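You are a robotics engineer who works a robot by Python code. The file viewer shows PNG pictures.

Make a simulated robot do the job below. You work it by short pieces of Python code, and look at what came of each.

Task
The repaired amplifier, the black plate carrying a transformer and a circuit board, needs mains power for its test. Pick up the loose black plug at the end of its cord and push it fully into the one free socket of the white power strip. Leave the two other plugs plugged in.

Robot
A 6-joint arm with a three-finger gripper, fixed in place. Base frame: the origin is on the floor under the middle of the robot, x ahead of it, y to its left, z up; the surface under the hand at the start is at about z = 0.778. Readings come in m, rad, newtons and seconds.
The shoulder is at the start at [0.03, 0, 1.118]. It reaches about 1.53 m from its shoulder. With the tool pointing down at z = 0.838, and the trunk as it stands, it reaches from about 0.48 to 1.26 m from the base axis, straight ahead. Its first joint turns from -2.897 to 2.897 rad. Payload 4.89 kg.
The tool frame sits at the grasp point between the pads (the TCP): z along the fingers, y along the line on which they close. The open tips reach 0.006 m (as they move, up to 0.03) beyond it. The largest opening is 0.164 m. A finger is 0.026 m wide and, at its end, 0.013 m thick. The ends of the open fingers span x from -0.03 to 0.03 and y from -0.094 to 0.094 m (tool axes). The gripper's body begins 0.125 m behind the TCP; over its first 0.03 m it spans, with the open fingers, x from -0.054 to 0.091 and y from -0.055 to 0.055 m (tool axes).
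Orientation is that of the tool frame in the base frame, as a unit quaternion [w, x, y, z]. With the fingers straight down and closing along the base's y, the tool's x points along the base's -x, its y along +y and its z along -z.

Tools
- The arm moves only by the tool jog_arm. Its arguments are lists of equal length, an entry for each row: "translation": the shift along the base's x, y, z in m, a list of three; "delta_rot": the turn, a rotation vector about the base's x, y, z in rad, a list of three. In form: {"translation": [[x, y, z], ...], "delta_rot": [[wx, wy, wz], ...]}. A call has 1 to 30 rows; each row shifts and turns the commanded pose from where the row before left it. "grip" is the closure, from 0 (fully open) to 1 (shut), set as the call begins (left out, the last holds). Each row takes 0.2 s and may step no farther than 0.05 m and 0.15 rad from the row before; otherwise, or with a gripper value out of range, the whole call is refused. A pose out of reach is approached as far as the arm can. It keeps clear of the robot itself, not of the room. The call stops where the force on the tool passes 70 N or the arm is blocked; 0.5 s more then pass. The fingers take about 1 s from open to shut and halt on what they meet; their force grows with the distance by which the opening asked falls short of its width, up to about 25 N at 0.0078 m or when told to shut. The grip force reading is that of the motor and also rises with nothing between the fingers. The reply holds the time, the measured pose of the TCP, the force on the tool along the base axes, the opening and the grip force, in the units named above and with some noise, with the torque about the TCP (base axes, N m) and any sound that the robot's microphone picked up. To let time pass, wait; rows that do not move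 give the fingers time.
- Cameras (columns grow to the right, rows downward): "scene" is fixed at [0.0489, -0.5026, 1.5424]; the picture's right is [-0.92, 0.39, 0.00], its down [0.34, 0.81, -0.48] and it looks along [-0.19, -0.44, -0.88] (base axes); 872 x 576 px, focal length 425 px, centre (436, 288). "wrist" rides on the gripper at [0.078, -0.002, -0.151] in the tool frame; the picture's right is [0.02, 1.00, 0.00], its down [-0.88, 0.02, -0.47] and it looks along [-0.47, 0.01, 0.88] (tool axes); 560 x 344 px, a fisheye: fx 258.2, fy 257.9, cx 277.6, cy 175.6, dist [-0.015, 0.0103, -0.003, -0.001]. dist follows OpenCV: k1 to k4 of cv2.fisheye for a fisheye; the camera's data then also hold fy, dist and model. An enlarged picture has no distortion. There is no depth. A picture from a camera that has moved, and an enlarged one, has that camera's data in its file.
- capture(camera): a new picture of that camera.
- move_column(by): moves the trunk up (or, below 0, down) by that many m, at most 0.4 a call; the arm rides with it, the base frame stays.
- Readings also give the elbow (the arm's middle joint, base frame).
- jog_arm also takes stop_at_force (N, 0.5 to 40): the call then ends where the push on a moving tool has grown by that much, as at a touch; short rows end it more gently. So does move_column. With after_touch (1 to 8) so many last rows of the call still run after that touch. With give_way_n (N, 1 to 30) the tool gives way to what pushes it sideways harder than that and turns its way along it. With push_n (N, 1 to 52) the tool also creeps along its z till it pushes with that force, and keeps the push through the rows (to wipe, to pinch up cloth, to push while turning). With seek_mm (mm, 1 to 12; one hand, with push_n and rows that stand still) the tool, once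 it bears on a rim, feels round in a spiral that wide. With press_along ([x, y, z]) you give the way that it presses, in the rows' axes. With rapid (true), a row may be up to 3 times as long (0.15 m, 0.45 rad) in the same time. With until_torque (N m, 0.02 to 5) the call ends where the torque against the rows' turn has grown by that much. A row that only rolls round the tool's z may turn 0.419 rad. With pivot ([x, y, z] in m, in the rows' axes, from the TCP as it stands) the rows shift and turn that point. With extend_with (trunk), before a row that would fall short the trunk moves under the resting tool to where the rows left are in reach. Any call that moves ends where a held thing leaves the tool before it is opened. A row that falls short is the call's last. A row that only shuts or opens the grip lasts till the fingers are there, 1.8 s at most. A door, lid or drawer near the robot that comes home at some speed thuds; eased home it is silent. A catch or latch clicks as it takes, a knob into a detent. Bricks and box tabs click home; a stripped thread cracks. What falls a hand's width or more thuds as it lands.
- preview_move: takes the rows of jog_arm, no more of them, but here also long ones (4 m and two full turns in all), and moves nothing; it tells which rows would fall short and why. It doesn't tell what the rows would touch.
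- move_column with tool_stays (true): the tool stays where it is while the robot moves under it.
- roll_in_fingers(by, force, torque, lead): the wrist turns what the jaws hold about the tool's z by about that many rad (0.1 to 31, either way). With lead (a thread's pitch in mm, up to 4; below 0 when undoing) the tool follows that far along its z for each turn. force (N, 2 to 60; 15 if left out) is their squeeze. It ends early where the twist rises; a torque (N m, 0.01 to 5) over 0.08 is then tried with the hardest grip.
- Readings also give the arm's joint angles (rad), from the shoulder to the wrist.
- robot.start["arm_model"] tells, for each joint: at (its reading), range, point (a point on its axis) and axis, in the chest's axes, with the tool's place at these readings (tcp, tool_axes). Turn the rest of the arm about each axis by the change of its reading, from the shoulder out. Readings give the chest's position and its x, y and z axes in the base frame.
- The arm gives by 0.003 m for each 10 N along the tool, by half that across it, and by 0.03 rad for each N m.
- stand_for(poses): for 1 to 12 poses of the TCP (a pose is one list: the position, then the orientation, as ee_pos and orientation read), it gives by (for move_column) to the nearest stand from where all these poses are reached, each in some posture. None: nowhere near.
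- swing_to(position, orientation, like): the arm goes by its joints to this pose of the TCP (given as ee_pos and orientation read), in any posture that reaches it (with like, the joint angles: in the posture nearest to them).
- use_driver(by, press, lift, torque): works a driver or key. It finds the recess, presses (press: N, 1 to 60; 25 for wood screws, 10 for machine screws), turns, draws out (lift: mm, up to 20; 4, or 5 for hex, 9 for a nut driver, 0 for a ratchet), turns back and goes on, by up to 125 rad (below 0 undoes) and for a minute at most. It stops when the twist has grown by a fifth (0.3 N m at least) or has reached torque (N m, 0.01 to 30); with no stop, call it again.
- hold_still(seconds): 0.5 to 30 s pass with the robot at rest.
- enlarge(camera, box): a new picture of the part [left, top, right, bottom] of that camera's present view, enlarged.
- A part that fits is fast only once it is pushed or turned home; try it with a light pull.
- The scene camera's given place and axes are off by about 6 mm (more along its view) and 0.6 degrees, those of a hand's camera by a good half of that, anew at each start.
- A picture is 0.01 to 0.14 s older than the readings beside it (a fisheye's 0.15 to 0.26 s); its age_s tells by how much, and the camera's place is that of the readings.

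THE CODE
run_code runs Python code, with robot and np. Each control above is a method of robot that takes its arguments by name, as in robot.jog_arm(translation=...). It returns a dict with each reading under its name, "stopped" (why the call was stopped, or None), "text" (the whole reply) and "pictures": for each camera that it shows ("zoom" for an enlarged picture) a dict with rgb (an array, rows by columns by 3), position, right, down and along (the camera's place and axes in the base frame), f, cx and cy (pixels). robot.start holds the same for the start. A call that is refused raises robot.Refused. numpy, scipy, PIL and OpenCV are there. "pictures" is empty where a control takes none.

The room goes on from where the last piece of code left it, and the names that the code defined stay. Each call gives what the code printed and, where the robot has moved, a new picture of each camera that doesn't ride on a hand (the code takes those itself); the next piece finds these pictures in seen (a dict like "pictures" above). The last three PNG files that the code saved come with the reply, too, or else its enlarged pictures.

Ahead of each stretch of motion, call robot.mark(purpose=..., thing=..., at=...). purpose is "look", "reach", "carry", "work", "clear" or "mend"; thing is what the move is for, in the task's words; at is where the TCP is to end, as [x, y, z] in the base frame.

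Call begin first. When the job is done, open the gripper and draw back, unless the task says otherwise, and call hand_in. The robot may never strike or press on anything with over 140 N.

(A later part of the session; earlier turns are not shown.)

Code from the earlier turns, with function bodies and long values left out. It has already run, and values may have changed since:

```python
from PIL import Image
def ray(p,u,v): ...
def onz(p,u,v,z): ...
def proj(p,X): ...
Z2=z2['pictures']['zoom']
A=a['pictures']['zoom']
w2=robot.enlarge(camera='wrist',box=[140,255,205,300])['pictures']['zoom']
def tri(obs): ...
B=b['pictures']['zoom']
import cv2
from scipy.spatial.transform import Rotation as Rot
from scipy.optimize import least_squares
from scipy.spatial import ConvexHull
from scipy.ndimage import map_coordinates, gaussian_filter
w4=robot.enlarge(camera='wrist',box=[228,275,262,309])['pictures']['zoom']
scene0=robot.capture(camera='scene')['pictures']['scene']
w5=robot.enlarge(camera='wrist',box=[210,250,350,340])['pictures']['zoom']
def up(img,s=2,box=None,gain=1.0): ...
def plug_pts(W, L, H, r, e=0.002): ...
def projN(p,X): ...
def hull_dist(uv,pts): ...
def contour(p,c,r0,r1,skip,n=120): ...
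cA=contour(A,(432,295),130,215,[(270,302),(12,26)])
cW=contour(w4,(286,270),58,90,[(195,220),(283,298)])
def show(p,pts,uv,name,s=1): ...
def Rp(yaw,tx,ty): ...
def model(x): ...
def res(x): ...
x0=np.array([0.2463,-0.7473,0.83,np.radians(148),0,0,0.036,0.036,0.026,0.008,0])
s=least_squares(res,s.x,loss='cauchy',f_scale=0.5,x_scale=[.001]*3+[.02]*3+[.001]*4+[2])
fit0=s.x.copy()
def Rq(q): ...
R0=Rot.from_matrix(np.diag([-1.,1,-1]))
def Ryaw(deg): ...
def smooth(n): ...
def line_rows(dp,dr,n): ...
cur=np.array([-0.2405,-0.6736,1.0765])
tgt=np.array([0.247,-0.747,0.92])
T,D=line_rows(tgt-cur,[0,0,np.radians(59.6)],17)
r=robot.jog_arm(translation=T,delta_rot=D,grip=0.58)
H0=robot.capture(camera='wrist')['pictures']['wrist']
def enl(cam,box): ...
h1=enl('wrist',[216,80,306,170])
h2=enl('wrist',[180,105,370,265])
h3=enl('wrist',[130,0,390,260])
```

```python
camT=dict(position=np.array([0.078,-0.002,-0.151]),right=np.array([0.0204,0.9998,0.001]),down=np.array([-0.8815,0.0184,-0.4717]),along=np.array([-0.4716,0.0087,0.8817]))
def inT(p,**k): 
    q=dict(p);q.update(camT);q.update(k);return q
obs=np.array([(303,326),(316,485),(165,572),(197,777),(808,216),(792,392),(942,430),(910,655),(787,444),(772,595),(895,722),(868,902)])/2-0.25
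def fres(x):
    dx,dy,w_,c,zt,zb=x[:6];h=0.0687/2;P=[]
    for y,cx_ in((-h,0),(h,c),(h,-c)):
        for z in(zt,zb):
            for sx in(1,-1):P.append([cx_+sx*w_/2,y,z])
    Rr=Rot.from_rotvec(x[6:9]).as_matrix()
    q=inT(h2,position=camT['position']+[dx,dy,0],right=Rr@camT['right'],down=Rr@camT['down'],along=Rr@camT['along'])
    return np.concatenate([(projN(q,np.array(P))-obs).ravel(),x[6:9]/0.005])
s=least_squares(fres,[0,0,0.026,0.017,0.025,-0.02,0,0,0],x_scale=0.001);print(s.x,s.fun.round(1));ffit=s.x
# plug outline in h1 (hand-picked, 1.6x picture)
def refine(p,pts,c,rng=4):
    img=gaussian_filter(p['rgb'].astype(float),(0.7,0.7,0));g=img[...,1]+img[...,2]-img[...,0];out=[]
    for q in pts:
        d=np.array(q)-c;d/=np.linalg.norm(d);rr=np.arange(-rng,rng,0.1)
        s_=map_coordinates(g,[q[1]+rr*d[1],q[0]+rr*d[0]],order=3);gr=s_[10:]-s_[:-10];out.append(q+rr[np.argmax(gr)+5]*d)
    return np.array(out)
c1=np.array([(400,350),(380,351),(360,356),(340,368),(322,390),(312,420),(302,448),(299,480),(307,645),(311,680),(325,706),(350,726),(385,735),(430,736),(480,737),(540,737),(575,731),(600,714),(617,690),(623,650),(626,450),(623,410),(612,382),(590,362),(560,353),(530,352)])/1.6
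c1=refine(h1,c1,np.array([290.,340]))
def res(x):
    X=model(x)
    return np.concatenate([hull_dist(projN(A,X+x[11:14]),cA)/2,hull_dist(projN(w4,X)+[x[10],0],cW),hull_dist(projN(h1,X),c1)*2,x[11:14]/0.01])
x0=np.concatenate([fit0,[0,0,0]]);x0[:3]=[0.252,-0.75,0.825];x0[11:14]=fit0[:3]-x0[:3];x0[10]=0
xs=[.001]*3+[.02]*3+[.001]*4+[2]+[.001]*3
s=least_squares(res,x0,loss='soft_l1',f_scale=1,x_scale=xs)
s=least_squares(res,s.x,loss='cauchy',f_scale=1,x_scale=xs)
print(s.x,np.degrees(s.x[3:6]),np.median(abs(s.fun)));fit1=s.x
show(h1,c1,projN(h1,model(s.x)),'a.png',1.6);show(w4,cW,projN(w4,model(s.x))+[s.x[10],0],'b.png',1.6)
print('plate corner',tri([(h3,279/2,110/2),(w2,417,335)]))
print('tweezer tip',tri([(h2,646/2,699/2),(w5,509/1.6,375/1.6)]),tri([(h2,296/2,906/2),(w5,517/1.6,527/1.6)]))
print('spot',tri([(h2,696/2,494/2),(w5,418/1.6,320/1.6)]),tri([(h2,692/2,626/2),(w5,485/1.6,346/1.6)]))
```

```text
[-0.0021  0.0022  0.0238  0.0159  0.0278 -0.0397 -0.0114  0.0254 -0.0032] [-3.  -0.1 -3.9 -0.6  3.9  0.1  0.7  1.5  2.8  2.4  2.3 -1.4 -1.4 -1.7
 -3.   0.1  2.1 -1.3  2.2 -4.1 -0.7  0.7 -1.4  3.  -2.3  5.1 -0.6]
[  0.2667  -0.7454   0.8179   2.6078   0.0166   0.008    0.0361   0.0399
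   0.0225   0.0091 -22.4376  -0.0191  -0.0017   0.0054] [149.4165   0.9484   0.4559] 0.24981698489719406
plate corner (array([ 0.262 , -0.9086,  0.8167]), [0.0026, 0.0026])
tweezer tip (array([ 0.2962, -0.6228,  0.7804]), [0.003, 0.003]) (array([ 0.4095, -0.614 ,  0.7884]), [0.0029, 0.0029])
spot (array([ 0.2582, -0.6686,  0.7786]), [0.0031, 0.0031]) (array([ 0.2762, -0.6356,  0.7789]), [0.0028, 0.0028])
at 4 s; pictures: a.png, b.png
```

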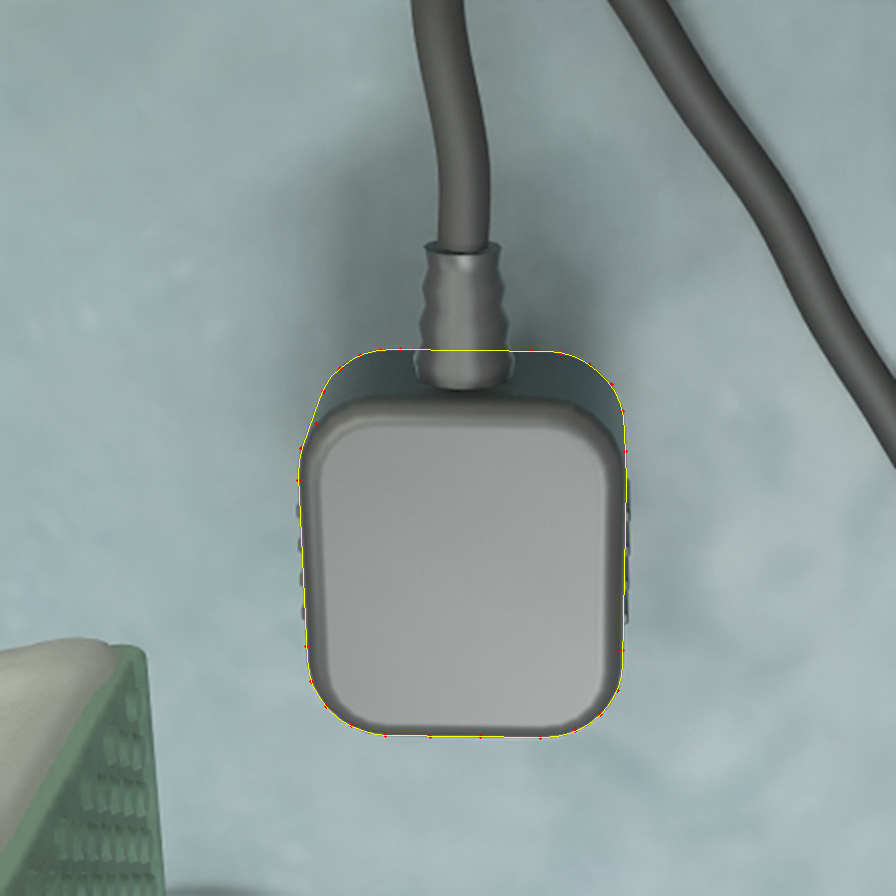

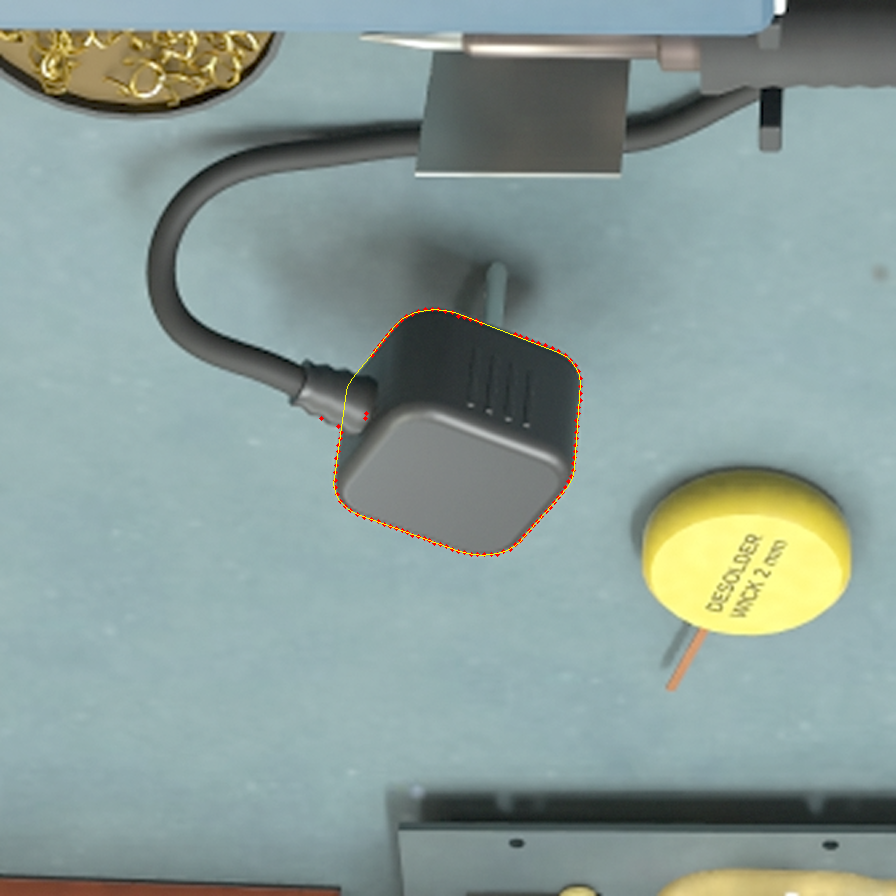

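```python
def fres2(x):
    dx,dy,w_,c,zt,zb,hb=x;h=0.0687/2;P=[]
    for y,cx_ in((-1,0),(1,c),(1,-c)):
        for z,hh in((zt,h),(zb,hb)):
            for sx in(1,-1):P.append([cx_+sx*w_/2,y*hh,z])
    q=inT(h2,position=camT['position']+[dx,dy,0])
    return (projN(q,np.array(P))-obs).ravel()
s=least_squares(fres2,[0,0,0.026,0.017,0.025,-0.02,0.034],x_scale=0.001);print(s.x,s.fun.round(1))
q=inT(h2)
for z in (0.026,0.03): print(z,np.array([onz(q,*obs[i],z) for i in(0,1,4,5,8,9)]))
Image.fromarray(up(w2['rgb'],4,[150,160,440,360])).save('a.png')
Image.fromarray(up(Z2['rgb'],2.5,[190,85,620,500])).save('b.png')
```

```text
[ 0.0049  0.0041  0.0252  0.0168  0.0305 -0.0355  0.0367] [ 1.7  0.2  1.3  1.  -0.2 -0.6 -1.9 -0.9  1.5  1.3  0.6 -0.3  0.2 -0.8
 -1.9  0.3  0.4  0.2  0.4 -1.6  0.2  0.4 -0.8  1.1]
0.026 [[ 0.0095 -0.038   0.026 ]
 [-0.0148 -0.0379  0.026 ]
 [ 0.0262  0.029   0.026 ]
 [ 0.0012  0.0293  0.026 ]
 [-0.0069  0.0293  0.026 ]
 [-0.0321  0.0294  0.026 ]]
0.03 [[ 0.008  -0.0388  0.03  ]
 [-0.0169 -0.0387  0.03  ]
 [ 0.025   0.0297  0.03  ]
 [-0.0006  0.03    0.03  ]
 [-0.0088  0.03    0.03  ]
 [-0.0346  0.0301  0.03  ]]
at 4 s; pictures: a.png, b.png
```

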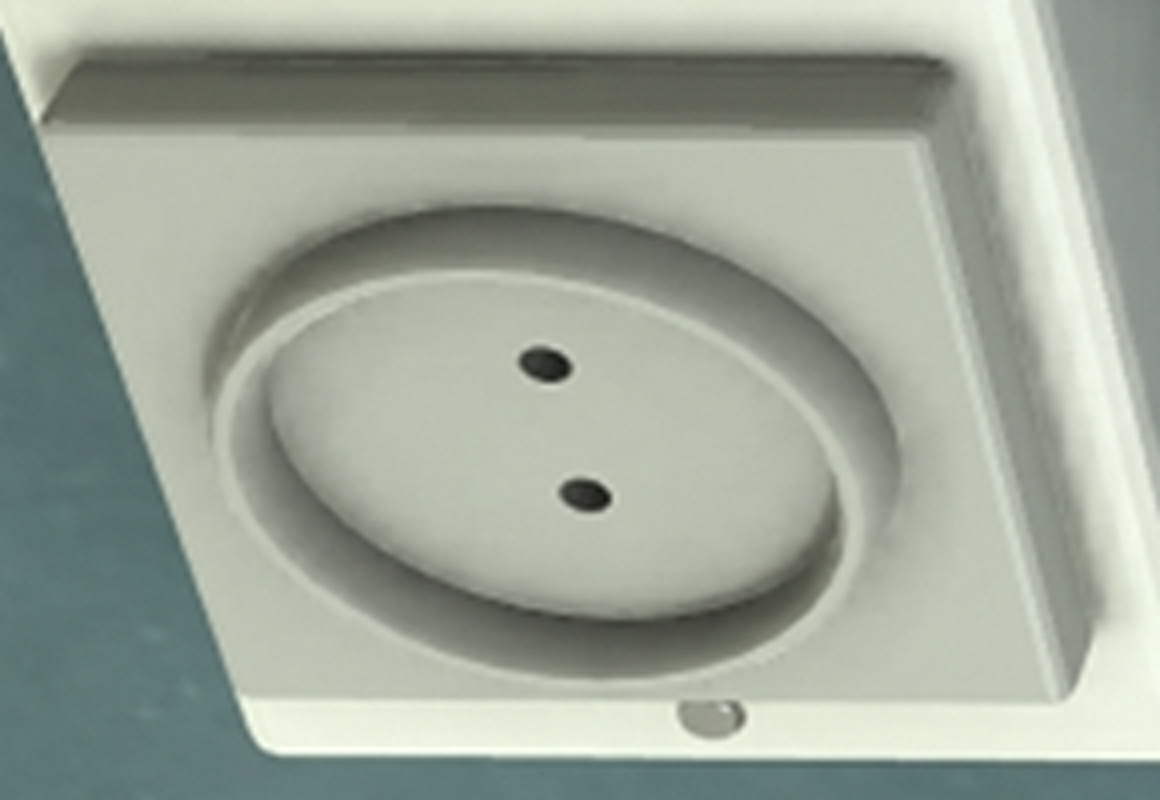

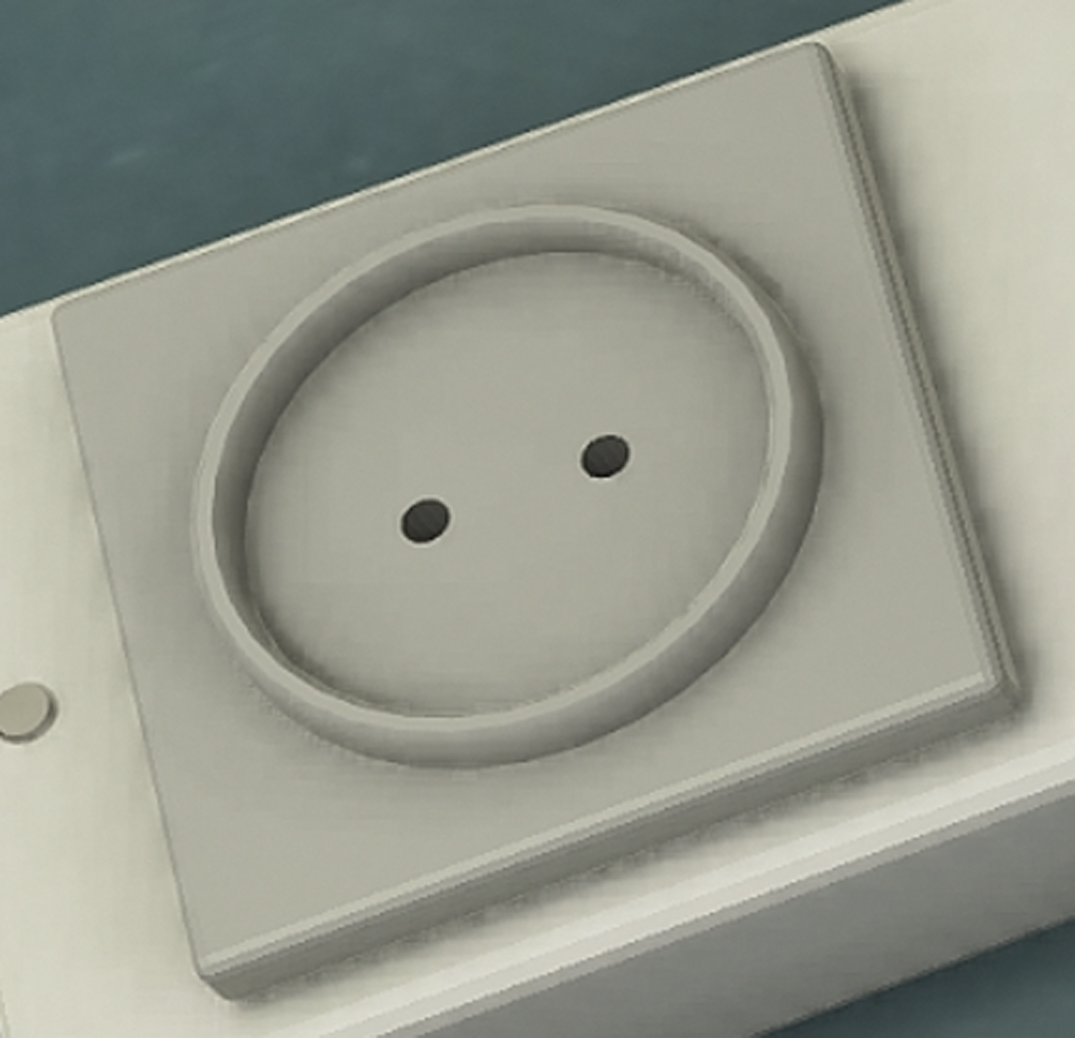

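```python
def z2p(L): return (np.array(L,float)+0.5)/2.5-0.5+[190,85]
def w2p(L): return (np.array(L,float)+0.5)/4-0.5+[150,160]
hz=z2p([(425,520),(605,456)]);hw=w2p([(585,495),(545,364)])
zf=0.8235
hh=np.array([onz(Z2,*q,zf) for q in hz]);cc=hh.mean(0);print(hh,np.linalg.norm(hh[0]-hh[1]))
top=z2p([(213,520),(260,365),(400,255),(550,220),(680,250),(750,330),(771,420),(740,540),(620,665),(440,716),(300,680),(235,600)])
bot=z2p([(246,520),(290,390),(420,287),(560,252)])
s=least_squares(lambda x:[np.linalg.norm(onz(Z2,*q,zf+x[0])[:2]-cc[:2])-x[1] for q in top],[0.008,0.028],x_scale=.001);print('ring top h,r',s.x,s.fun)
s=least_squares(lambda x:[np.linalg.norm(onz(Z2,*q,zf+x[0])[:2]-cc[:2])-x[1] for q in bot],[0.00,0.028],x_scale=.001);print('ring bottom',s.x)
s1=enl('scene',[300,340,400,440]);s2=enl('scene',[240,450,340,540])
h4=enl('wrist',[310,50,420,160])
Image.fromarray(up(s1['rgb'],1.5)).save('a.png');Image.fromarray(up(s2['rgb'],1)).save('b.png');Image.fromarray(up(h4['rgb'],1.6)).save('c.png')
```

```text
[[ 0.2113 -0.9473  0.8235]
 [ 0.1924 -0.9475  0.8235]] 0.01890865305092855
ring top h,r [0.0061 0.0286] [ 0.      0.0004 -0.0003 -0.0002  0.0003 -0.0003 -0.0004 -0.0002  0.0002
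  0.0002  0.0005 -0.0001]
ring bottom [0.0013 0.0271]
at 4 s; pictures: a.png, b.png, c.png
```

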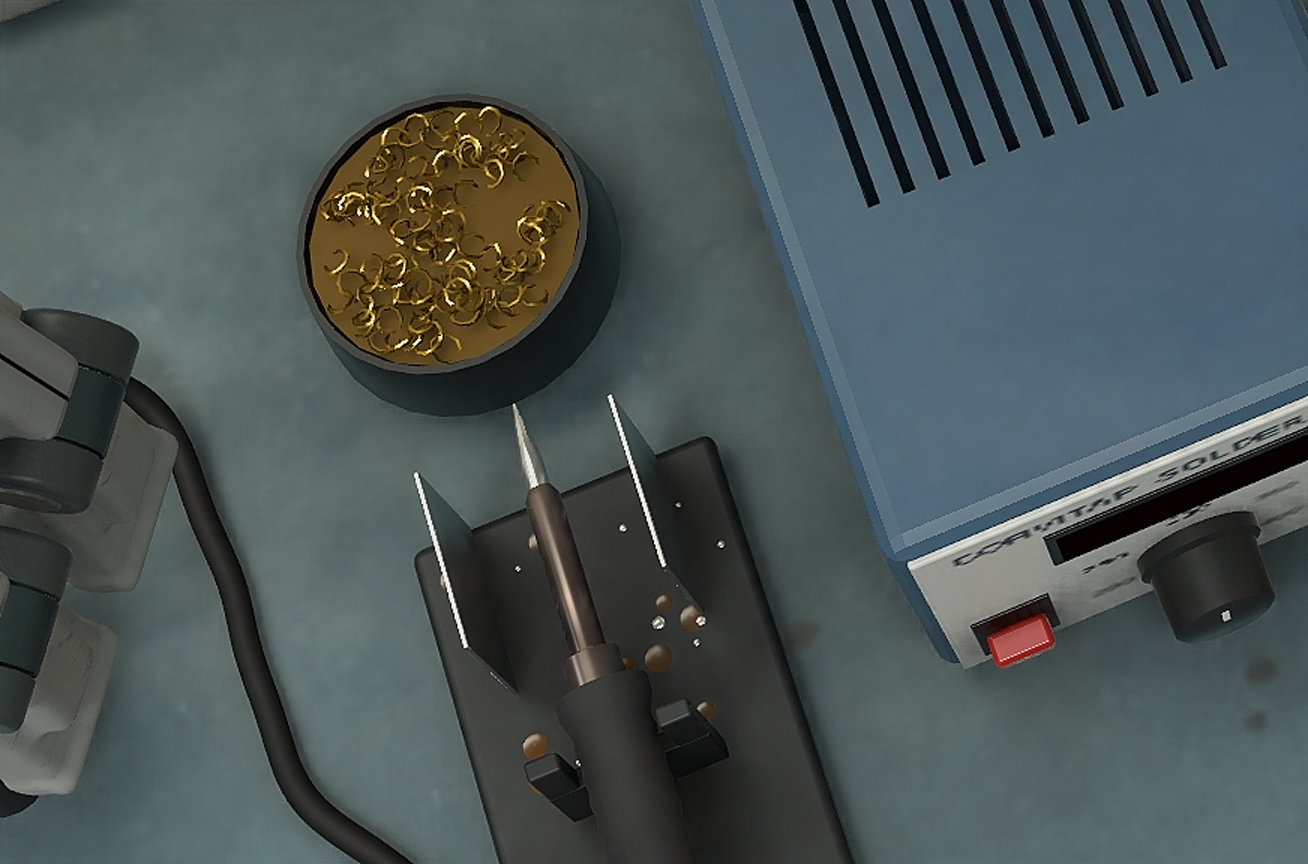

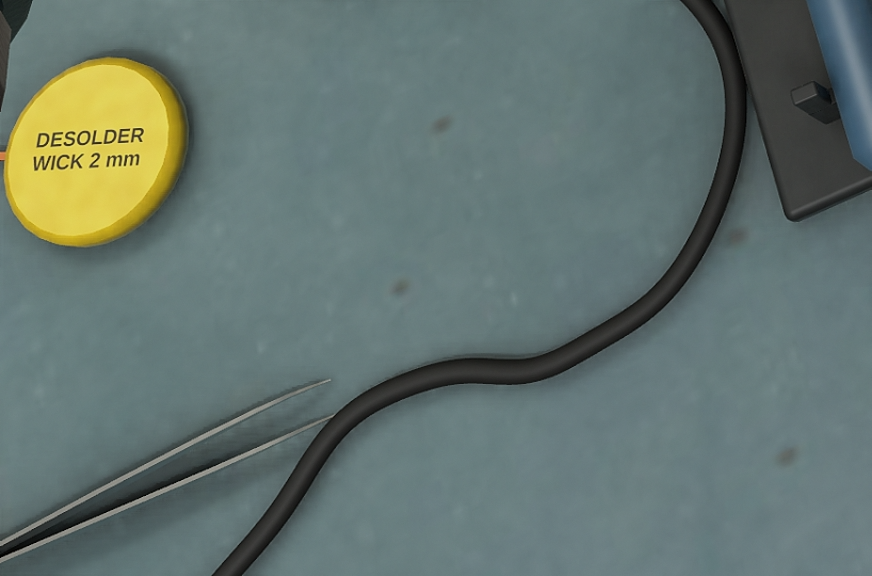

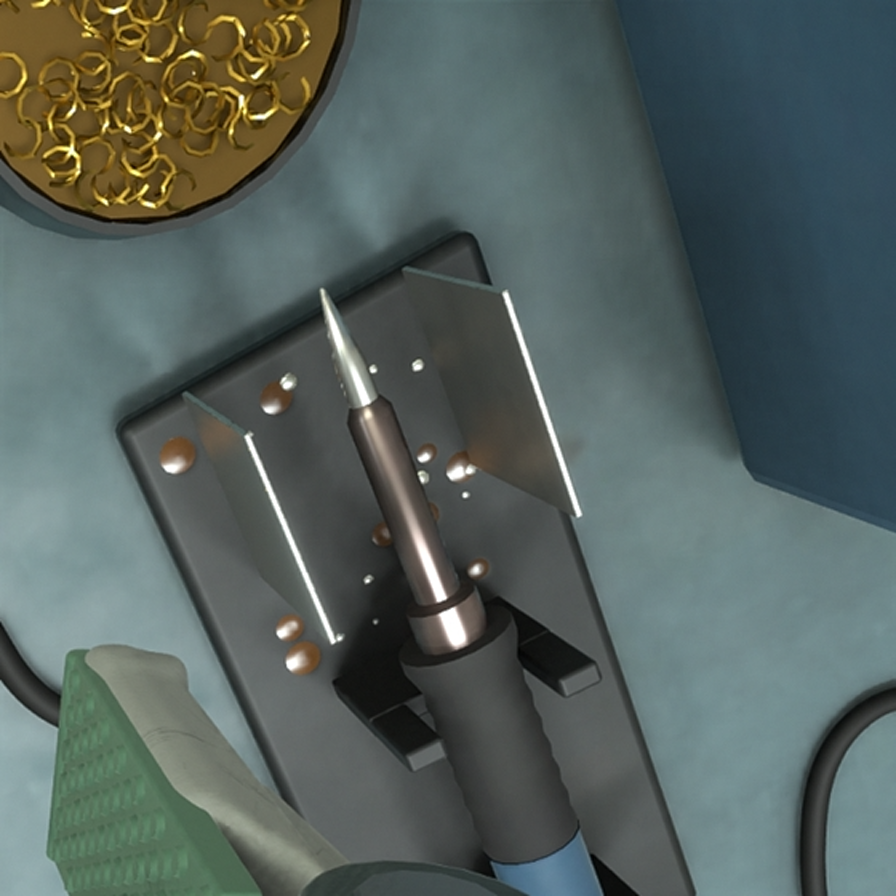

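```python
def corr(p,c,e=None):
    Rm=np.stack([p['right'],p['down'],p['along']],1)
    U,_,Vt=np.linalg.svd(Rm);Rm=U@Vt
    R2=Rm@Rot.from_rotvec(c[3:6]).as_matrix();pos=p['position']+Rm@c[:3]
    if e is not None: R2=Rot.from_rotvec(e[3:6]).as_matrix()@R2;pos=pos+e[:3]
    q=dict(p);q.update(position=pos,right=R2[:,0],down=R2[:,1],along=R2[:,2]);return q
def px(u,v,s): return ((u+.5)/s-.5,(v+.5)/s-.5)
F={
'hL':[('S',Z2,hz[0]),('W0',w2,hw[0])],
'hR':[('S',Z2,hz[1]),('W0',w2,hw[1])],
'pc':[('S',Z2,z2p([(203,974)])[0]),('W0',w2,w2p([(1063,699)])[0]),('W1',h3,px(279,111,2))],
'iron':[('S',s1,px(514,404,1.5)),('W0',w4,px(362,38,1.6)),('W1',h4,px(322,289,1.6))],
'sh1':[('S',s1,px(416,473,1.5)),('W0',w4,px(416,175,1.6)),('W1',h4,px(249,434,1.6))],
'sh2':[('S',s1,px(465,647,1.5)),('W0',w4,px(621,175,1.6)),('W1',h4,px(334,642,1.6))],
'sh3':[('S',s1,px(610,395,1.5)),('W1',h4,px(505,292,1.6))],
'sh4':[('S',s1,px(664,567,1.5)),('W1',h4,px(579,516,1.6))],
'sp1':[('S',s2,(443,124)),('W0',w5,px(418,320,1.6)),('W1',h2,px(696,494,2))],
'sp2':[('S',s2,(401,288)),('W0',w5,px(485,346,1.6)),('W1',h2,px(692,626,2))],
'tw':[('S',s2,(331,379)),('W0',w5,px(509,375,1.6)),('W1',h2,px(646,699,2))],
'tw2':[('S',B,(279,511)),('W0',w5,px(517,527,1.6)),('W1',h2,px(296,906,2))],
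'plug':[('S',A,projN(A,fit1[:3]+fit1[11:14])),('W0',w4,projN(w4,fit1[:3])+[fit1[10],0]),('W1',h1,projN(h1,fit1[:3]))],
'vent':[('S',s1,px(874,205,1.5)),('W0',w5,px(196,188,1.6))],
'vent2':[('S',s1,px(1221,66,1.5)),('W0',w5,px(183,41,1.6))],
}
def bundle(F,poses,verbose=True):
    names=list(F);n0=12+5+6*len(poses)
    X0=[tri([(p_,*uv) for _,p_,uv in F[k]])[0] for k in names]
    def getc(x,g,p_):
        if g=='S':return corr(p_,x[6:12])
        i=poses.index(g);return corr(p_,x[:6],x[17+6*i:23+6*i])
    def rs(x):
        out=[x[:3]/0.0035,x[3:6]/0.005,x[6:9]/[0.006,0.006,0.01],x[9:12]/0.01,(x[17:n0].reshape(-1,6)/([0.0005]*3+[0.001]*3)).ravel()]
        P=dict(zip(names,x[n0:].reshape(-1,3)))
        for k in names:
            for g,p_,uv in F[k]:
                out.append((projN(getc(x,g,p_),P[k])-uv)/1.0)
        w_,c,zt,zb,hb=x[12:17];h=0.0687/2;Q=[]
        for y,cx_ in((-1,0),(1,c),(1,-c)):
            for z,hh in((zt,h),(zb,hb)):
                for sx in(1,-1):Q.append([cx_+sx*w_/2,y*hh,z])
        out.append((projN(corr(inT(h2),x[:6]),np.array(Q))-obs).ravel()/1.5)
        out.append([(zt-0.029)/0.0015,(P['sp1'][2]-0.7785)/0.0015,(P['sp2'][2]-P['sp1'][2])/0.0003,(P['hL'][2]-P['hR'][2])/0.0001,(P['pc'][2]-P['hL'][2])/0.0007])
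        return np.concatenate(out)
    x0=np.concatenate([np.zeros(12),[0.0252,0.0168,0.03,-0.0355,0.0367],np.zeros(6*len(poses)),np.ravel(X0)])
    s=least_squares(rs,x0,x_scale=0.001,loss='soft_l1')
    sd=np.sqrt(np.diag(np.linalg.inv(s.jac.T@s.jac)))
    P=dict(zip(names,s.x[n0:].reshape(-1,3)))
    if verbose:
        print('wrist',s.x[:6],sd[:6]);print('scene',s.x[6:12]);print('fing',s.x[12:17],sd[12:17]);print(s.x[17:n0].reshape(-1,6));print('rms',np.sqrt(np.mean(s.fun**2)),abs(s.fun).max())
        for i,k in enumerate(names):print(k,P[k],sd[n0+3*i:n0+3*i+3])
    return s.x,P
bx,P=bundle(F,['W0','W1'])
print(corr(inT(h2),bx[:6])['position'])
```

```text
wrist [ 0.0036 -0.0039 -0.0028 -0.0017  0.0038  0.0039] [0.0004 0.0008 0.0013 0.0019 0.0021 0.002 ]
scene [-0.0025  0.0064  0.0074 -0.0026 -0.0125  0.0071]
fing [ 0.0251  0.0167  0.029  -0.0367  0.0365] [0.0003 0.0002 0.0012 0.0013 0.0003]
[[-0.     -0.0001  0.0001 -0.     -0.0001 -0.0001]
 [ 0.      0.0001 -0.0001 -0.      0.0001 -0.0001]]
rms 0.4155265478819727 1.3925089749876634
hL [ 0.2242 -0.9477  0.8194] [0.001  0.001  0.0016]
hR [ 0.2053 -0.9476  0.8194] [0.001  0.001  0.0016]
pc [ 0.2555 -0.9064  0.8188] [0.0009 0.0009 0.0016]
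iron [ 0.1452 -0.7587  0.8163] [0.0007 0.0007 0.0012]
sh1 [ 0.1645 -0.7485  0.8291] [0.0006 0.0007 0.0012]
sh2 [ 0.1647 -0.7129  0.8286] [0.0006 0.0007 0.0012]
sh3 [ 0.1258 -0.7485  0.8287] [0.0007 0.0007 0.0013]
sh4 [ 0.1258 -0.7128  0.8285] [0.0006 0.0007 0.0013]
sp1 [ 0.2534 -0.6665  0.7787] [0.0007 0.0008 0.0012]
sp2 [ 0.272  -0.6332  0.7787] [0.0008 0.0009 0.0012]
tw [ 0.2924 -0.6198  0.7796] [0.0009 0.0009 0.0014]
tw2 [ 0.4071 -0.6111  0.787 ] [0.0012 0.0011 0.0016]
plug [ 0.2599 -0.7474  0.8209] [0.0007 0.0007 0.0013]
vent [ 0.065  -0.7493  0.8707] [0.0007 0.0007 0.0015]
vent2 [-0.005  -0.7492  0.8713] [0.0008 0.0007 0.0015]
[ 0.0829  0.0015 -0.1516]
at 4 s; pictures: none, as the robot has not moved
```

```python
cur=tgt.copy();tgt=np.array([0.2599,-0.7474,0.837])
n=8;t=np.linspace(0,1,n+1);sz=t*t*(3-2*t);u=np.clip(t/0.65,0,1);sx=u*u*(3-2*u)
path=cur+np.stack([sx,sx,sz],1)*(tgt-cur)
robot.mark(purpose='reach',thing='loose black plug',at=tgt.tolist())
r=robot.jog_arm(translation=np.diff(path,axis=0).tolist(),delta_rot=[[0,0,0]]*n,grip=0.66)
print(r['text']);r_g=r
g0=robot.capture(camera='wrist')['pictures']['wrist']
g1=enl('wrist',[190,110,360,270])
g2=enl('wrist',[330,40,500,210])
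print({k:(v if k!='rgb' else v.shape) for k,v in g1.items()})
xx=fit1.copy();xx[:3]=P['plug']
show(g1,[],projN(corr(g1,bx[:6]),model(xx)),'a.png',2)
Image.fromarray(up(g0['rgb'],2)).save('b.png');Image.fromarray(up(g2['rgb'],1.6)).save('c.png')
```

```text
time: 6.0
ee_pos: [0.2601, -0.7464, 0.8373]
orientation: [-0.002, -0.496, 0.869, -0.001]
ft_force: [0.1, -0.2, 0.1]
ft_torque: [0.03, -0.01, -0.04]
width: 0.0557
finger_force: 0.0
joint angles: [1.272, 0.668, 0.0, 2.532, -0.002, 1.569, -2.307]
elbow: [0.1356, -0.3509, 1.5803]
joints allow a turn about the tool's z of: [5.236, -0.698]
trunk travel left (down, up): [-0.165, 0.225]
chest position: [0.0008, -0.0, 1.1184]
chest axes: [[1.0, 0.0, 0.0], [0.0, 1.0, 0.0001], [0.0, -0.0001, 1.0]]
{'position': array([ 0.222 , -0.8141,  0.9883]), 'right': array([-0.8703,  0.4925, -0.0004]), 'down': array([0.4342, 0.7676, 0.4714]), 'along': array([ 0.2325,  0.4101, -0.8819]), 'f': 777.9, 'cx': 289.0, 'cy': 229.4, 'age_s': 0.221, 'rgb': (560, 560, 3)}
at 6 s; pictures: scene, a.png, b.png, c.png
```

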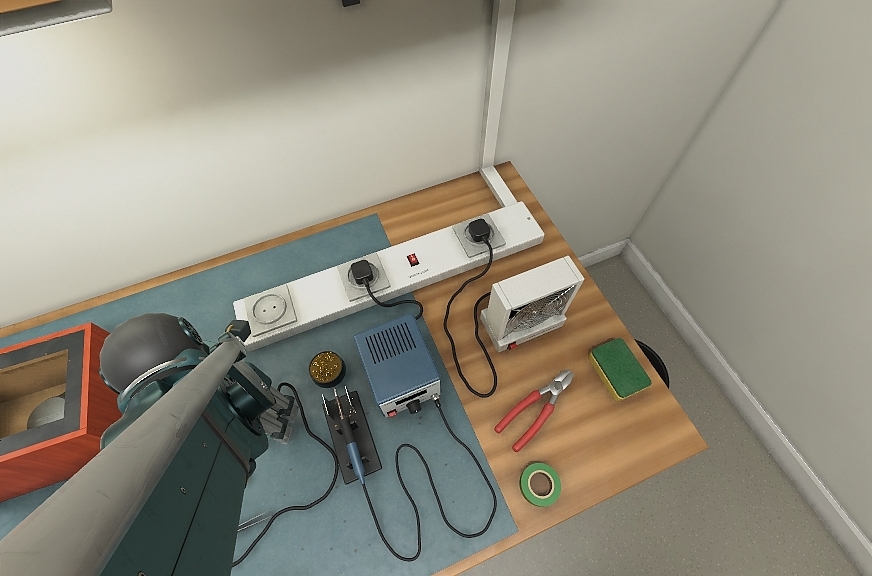

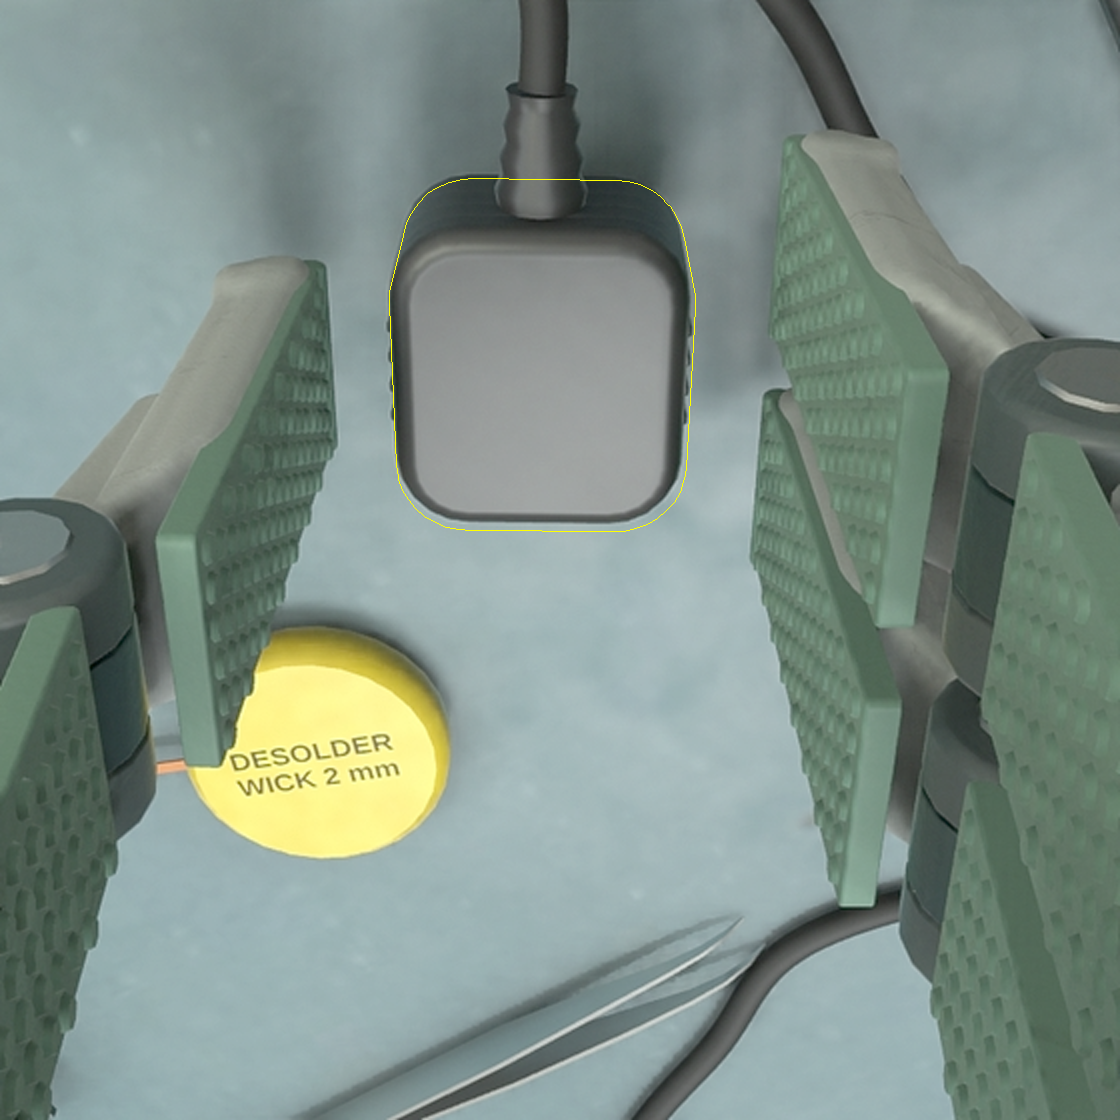

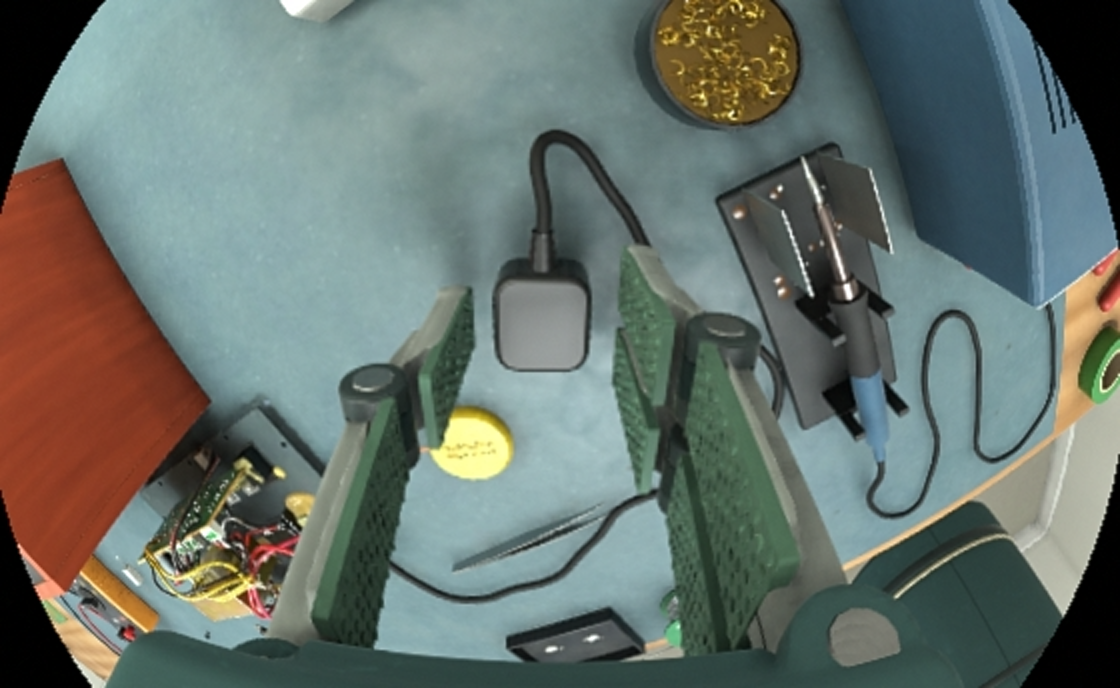

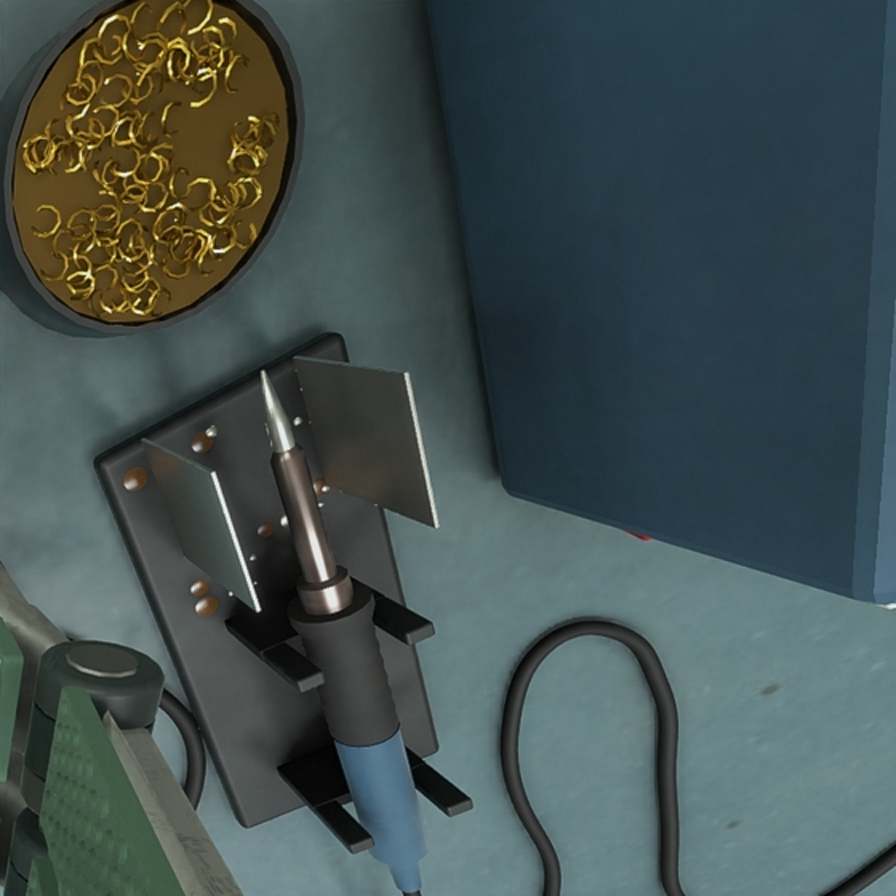

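```python
g3=enl('wrist',[228,110,314,196])
def autocontour(p,uv,skip=(),n=90,rng=14):
    # edge points near the predicted hull, searched along its normals
    h=ConvexHull(uv);V=uv[h.vertices];V=np.vstack([V,V[:1]]);L=np.r_[0,np.cumsum(np.linalg.norm(np.diff(V,axis=0),axis=1))]
    img=gaussian_filter(p['rgb'].astype(float),(0.8,0.8,0));g=img[...,1];c=V.mean(0);out=[]
    for l in np.linspace(0,L[-1],n,endpoint=False):
        q=np.array([np.interp(l,L,V[:,0]),np.interp(l,L,V[:,1])]);i=np.searchsorted(L,l,side='right')-1
        t_=V[i+1]-V[i];d=np.array([t_[1],-t_[0]]);d/=np.linalg.norm(d)
        if d@(q-c)<0:d=-d
        ang=np.degrees(np.arctan2(*(q-c)[::-1]))%360
        if any(a_<=ang<=b_ for a_,b_ in skip):continue
        rr=np.arange(-rng,rng,0.1);s_=map_coordinates(g,[q[1]+rr*d[1],q[0]+rr*d[0]],order=3);gr=s_[10:]-s_[:-10]
        out.append(q+rr[np.argmax(gr)+5]*d)
    return np.array(out)
G3=corr(g3,bx[:6]);H1=corr(h1,bx[:6]);W4=corr(w4,bx[:6]);AA=corr(A,bx[6:12])
c3=autocontour(g3,projN(G3,model(xx)),[(252,288),(0,25),(340,360),(155,200)])
def res(x):
    X=model(x)
    return np.concatenate([hull_dist(projN(AA,X)+x[10:12],cA)/2,hull_dist(projN(W4,X)+x[12:14],cW),hull_dist(projN(H1,X)+x[14:16],c1)*2,hull_dist(projN(G3,X),c3)*2,x[10:16]/3])
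x0=np.r_[xx[:10],np.zeros(6)];xs=[.001]*3+[.02]*3+[.001]*4+[2]*6
s=least_squares(res,x0,loss='soft_l1',x_scale=xs);s=least_squares(res,s.x,loss='cauchy',x_scale=xs)
print(s.x,np.degrees(s.x[3:6]),np.median(abs(s.fun)));fit2=s.x
show(g3,c3,projN(G3,model(s.x)),'a.png',1.8)
```

```text
[ 0.2603 -0.7475  0.8187  2.6073  0.0118  0.0023  0.036   0.0399  0.0224
  0.0091 -4.2547 -3.7106 -0.71    6.0949  0.5893  2.722 ] [149.3858   0.6776   0.1315] 0.30810712165995824
at 6 s; pictures: a.png
```

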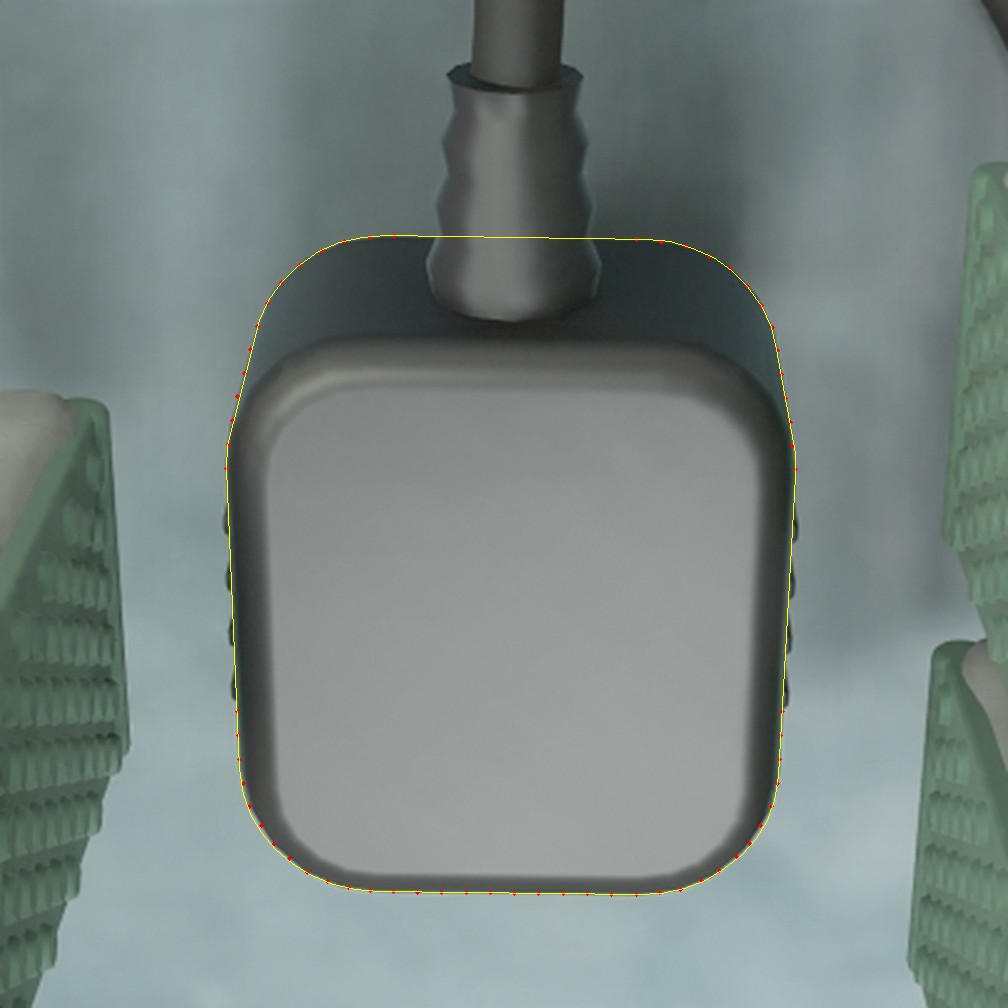

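```python
d=np.array([0.0004,-0.0002,-0.002]);tgt=tgt+d
robot.mark(purpose='reach',thing='loose black plug',at=tgt.tolist())
r=robot.jog_arm(translation=[d.tolist()]+[[0,0,0]]*4,delta_rot=[[0,0,0]]*5,grip=1.0)
print(r['text'])
k1=enl('wrist',[190,110,360,270]);k3=enl('wrist',[228,110,314,196])
Image.fromarray(up(k1['rgb'],2)).save('a.png')
show(k3,[],projN(corr(k3,bx[:6]),model(fit2)),'b.png',1.8)
```

```text
time: 7.1
ee_pos: [0.2594, -0.7458, 0.8359]
orientation: [-0.001, -0.496, 0.869, -0.001]
ft_force: [0.8, 0.4, 1.3]
mean force: [0.11, 0.11, 0.1]
ft_torque: [0.01, 0.0, -0.01]
width: 0.036
finger_force: 24.9
joint angles: [1.272, 0.672, 0.0, 2.536, -0.002, 1.569, -2.307]
elbow: [0.1405, -0.3526, 1.5823]
joints allow a turn about the tool's z of: [5.236, -0.698]
trunk travel left (down, up): [-0.165, 0.225]
chest position: [0.0008, 0.0001, 1.1183]
chest axes: [[1.0, 0.0, 0.0], [0.0, 1.0, 0.0], [0.0, 0.0, 1.0]]
at 7 s; pictures: scene, a.png, b.png
```

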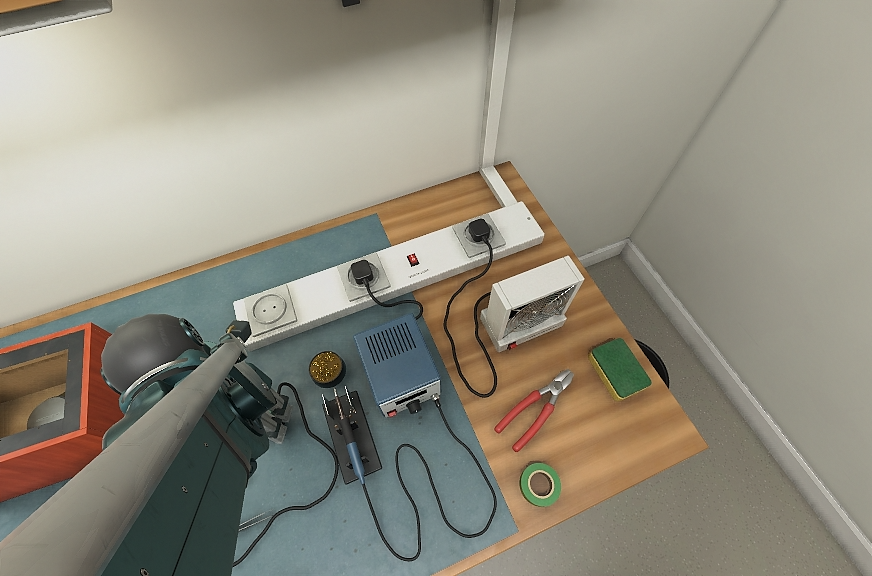

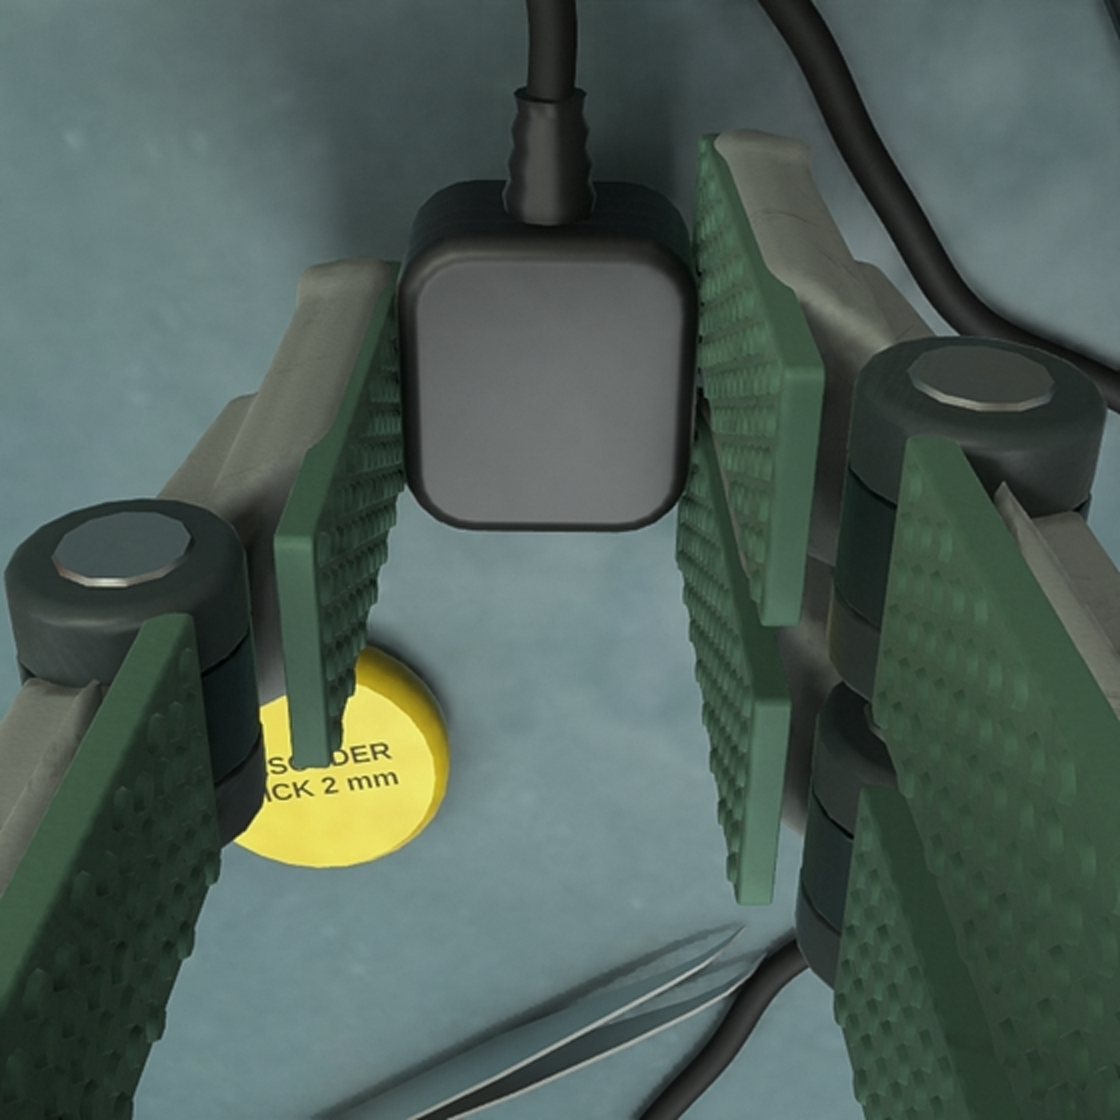

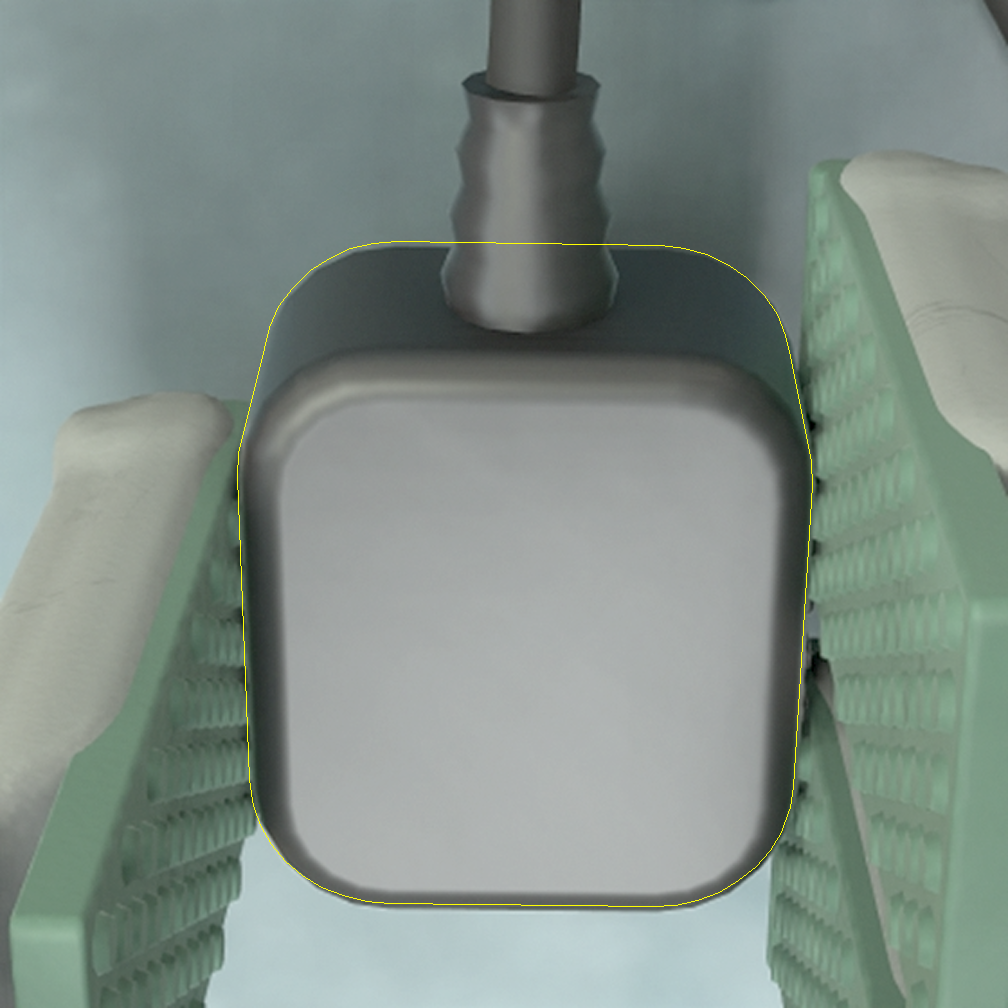

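```python
S=corr(scene0,bx[6:12])
print('table back',onz(S,375,206,0.778),onz(S,200,269,0.778),'box',onz(S,150,450,0.778))
for y in(-0.85,-0.95,-1.05):
    o,d_=ray(S,110,10);print(o+d_*(y-o[1])/d_[1])
sh=enl('scene',[0,0,400,200]);Image.fromarray(sh['rgb']).save('a.png')
def ss(t,a,b): u=np.clip((t-a)/(b-a),0,1);return u*u*(3-2*u)
n=28;t=np.linspace(0,1,n+1);end=np.array([0.222,-0.878,0.90])
# turn: trapezoid speed
v=np.minimum(np.minimum(np.arange(n)-1.0,n-np.arange(n)),4).clip(0);yaw=-np.radians(149.4)*v/v.sum()
path=tgt+np.stack([ss(t,0.45,1),ss(t,0.12,1),ss(t,0,0.3)],1)*(end-tgt)
T=np.diff(path,axis=0).tolist();D=[[0,0,float(a_)] for a_ in yaw]
print(abs(yaw).max(),robot.preview_move(translation=T,delta_rot=D)['text'])
```

```text
table back [-0.0526 -1.1369  0.778 ] [ 0.3389 -1.1235  0.778 ] box [ 0.4672 -0.7895  0.778 ]
[ 0.1361 -0.85    1.3815]
[ 0.1602 -0.95    1.338 ]
[ 0.1843 -1.05    1.2946]
0.11337051749910994 every row is in reach
at 7 s; pictures: scene, a.png
```

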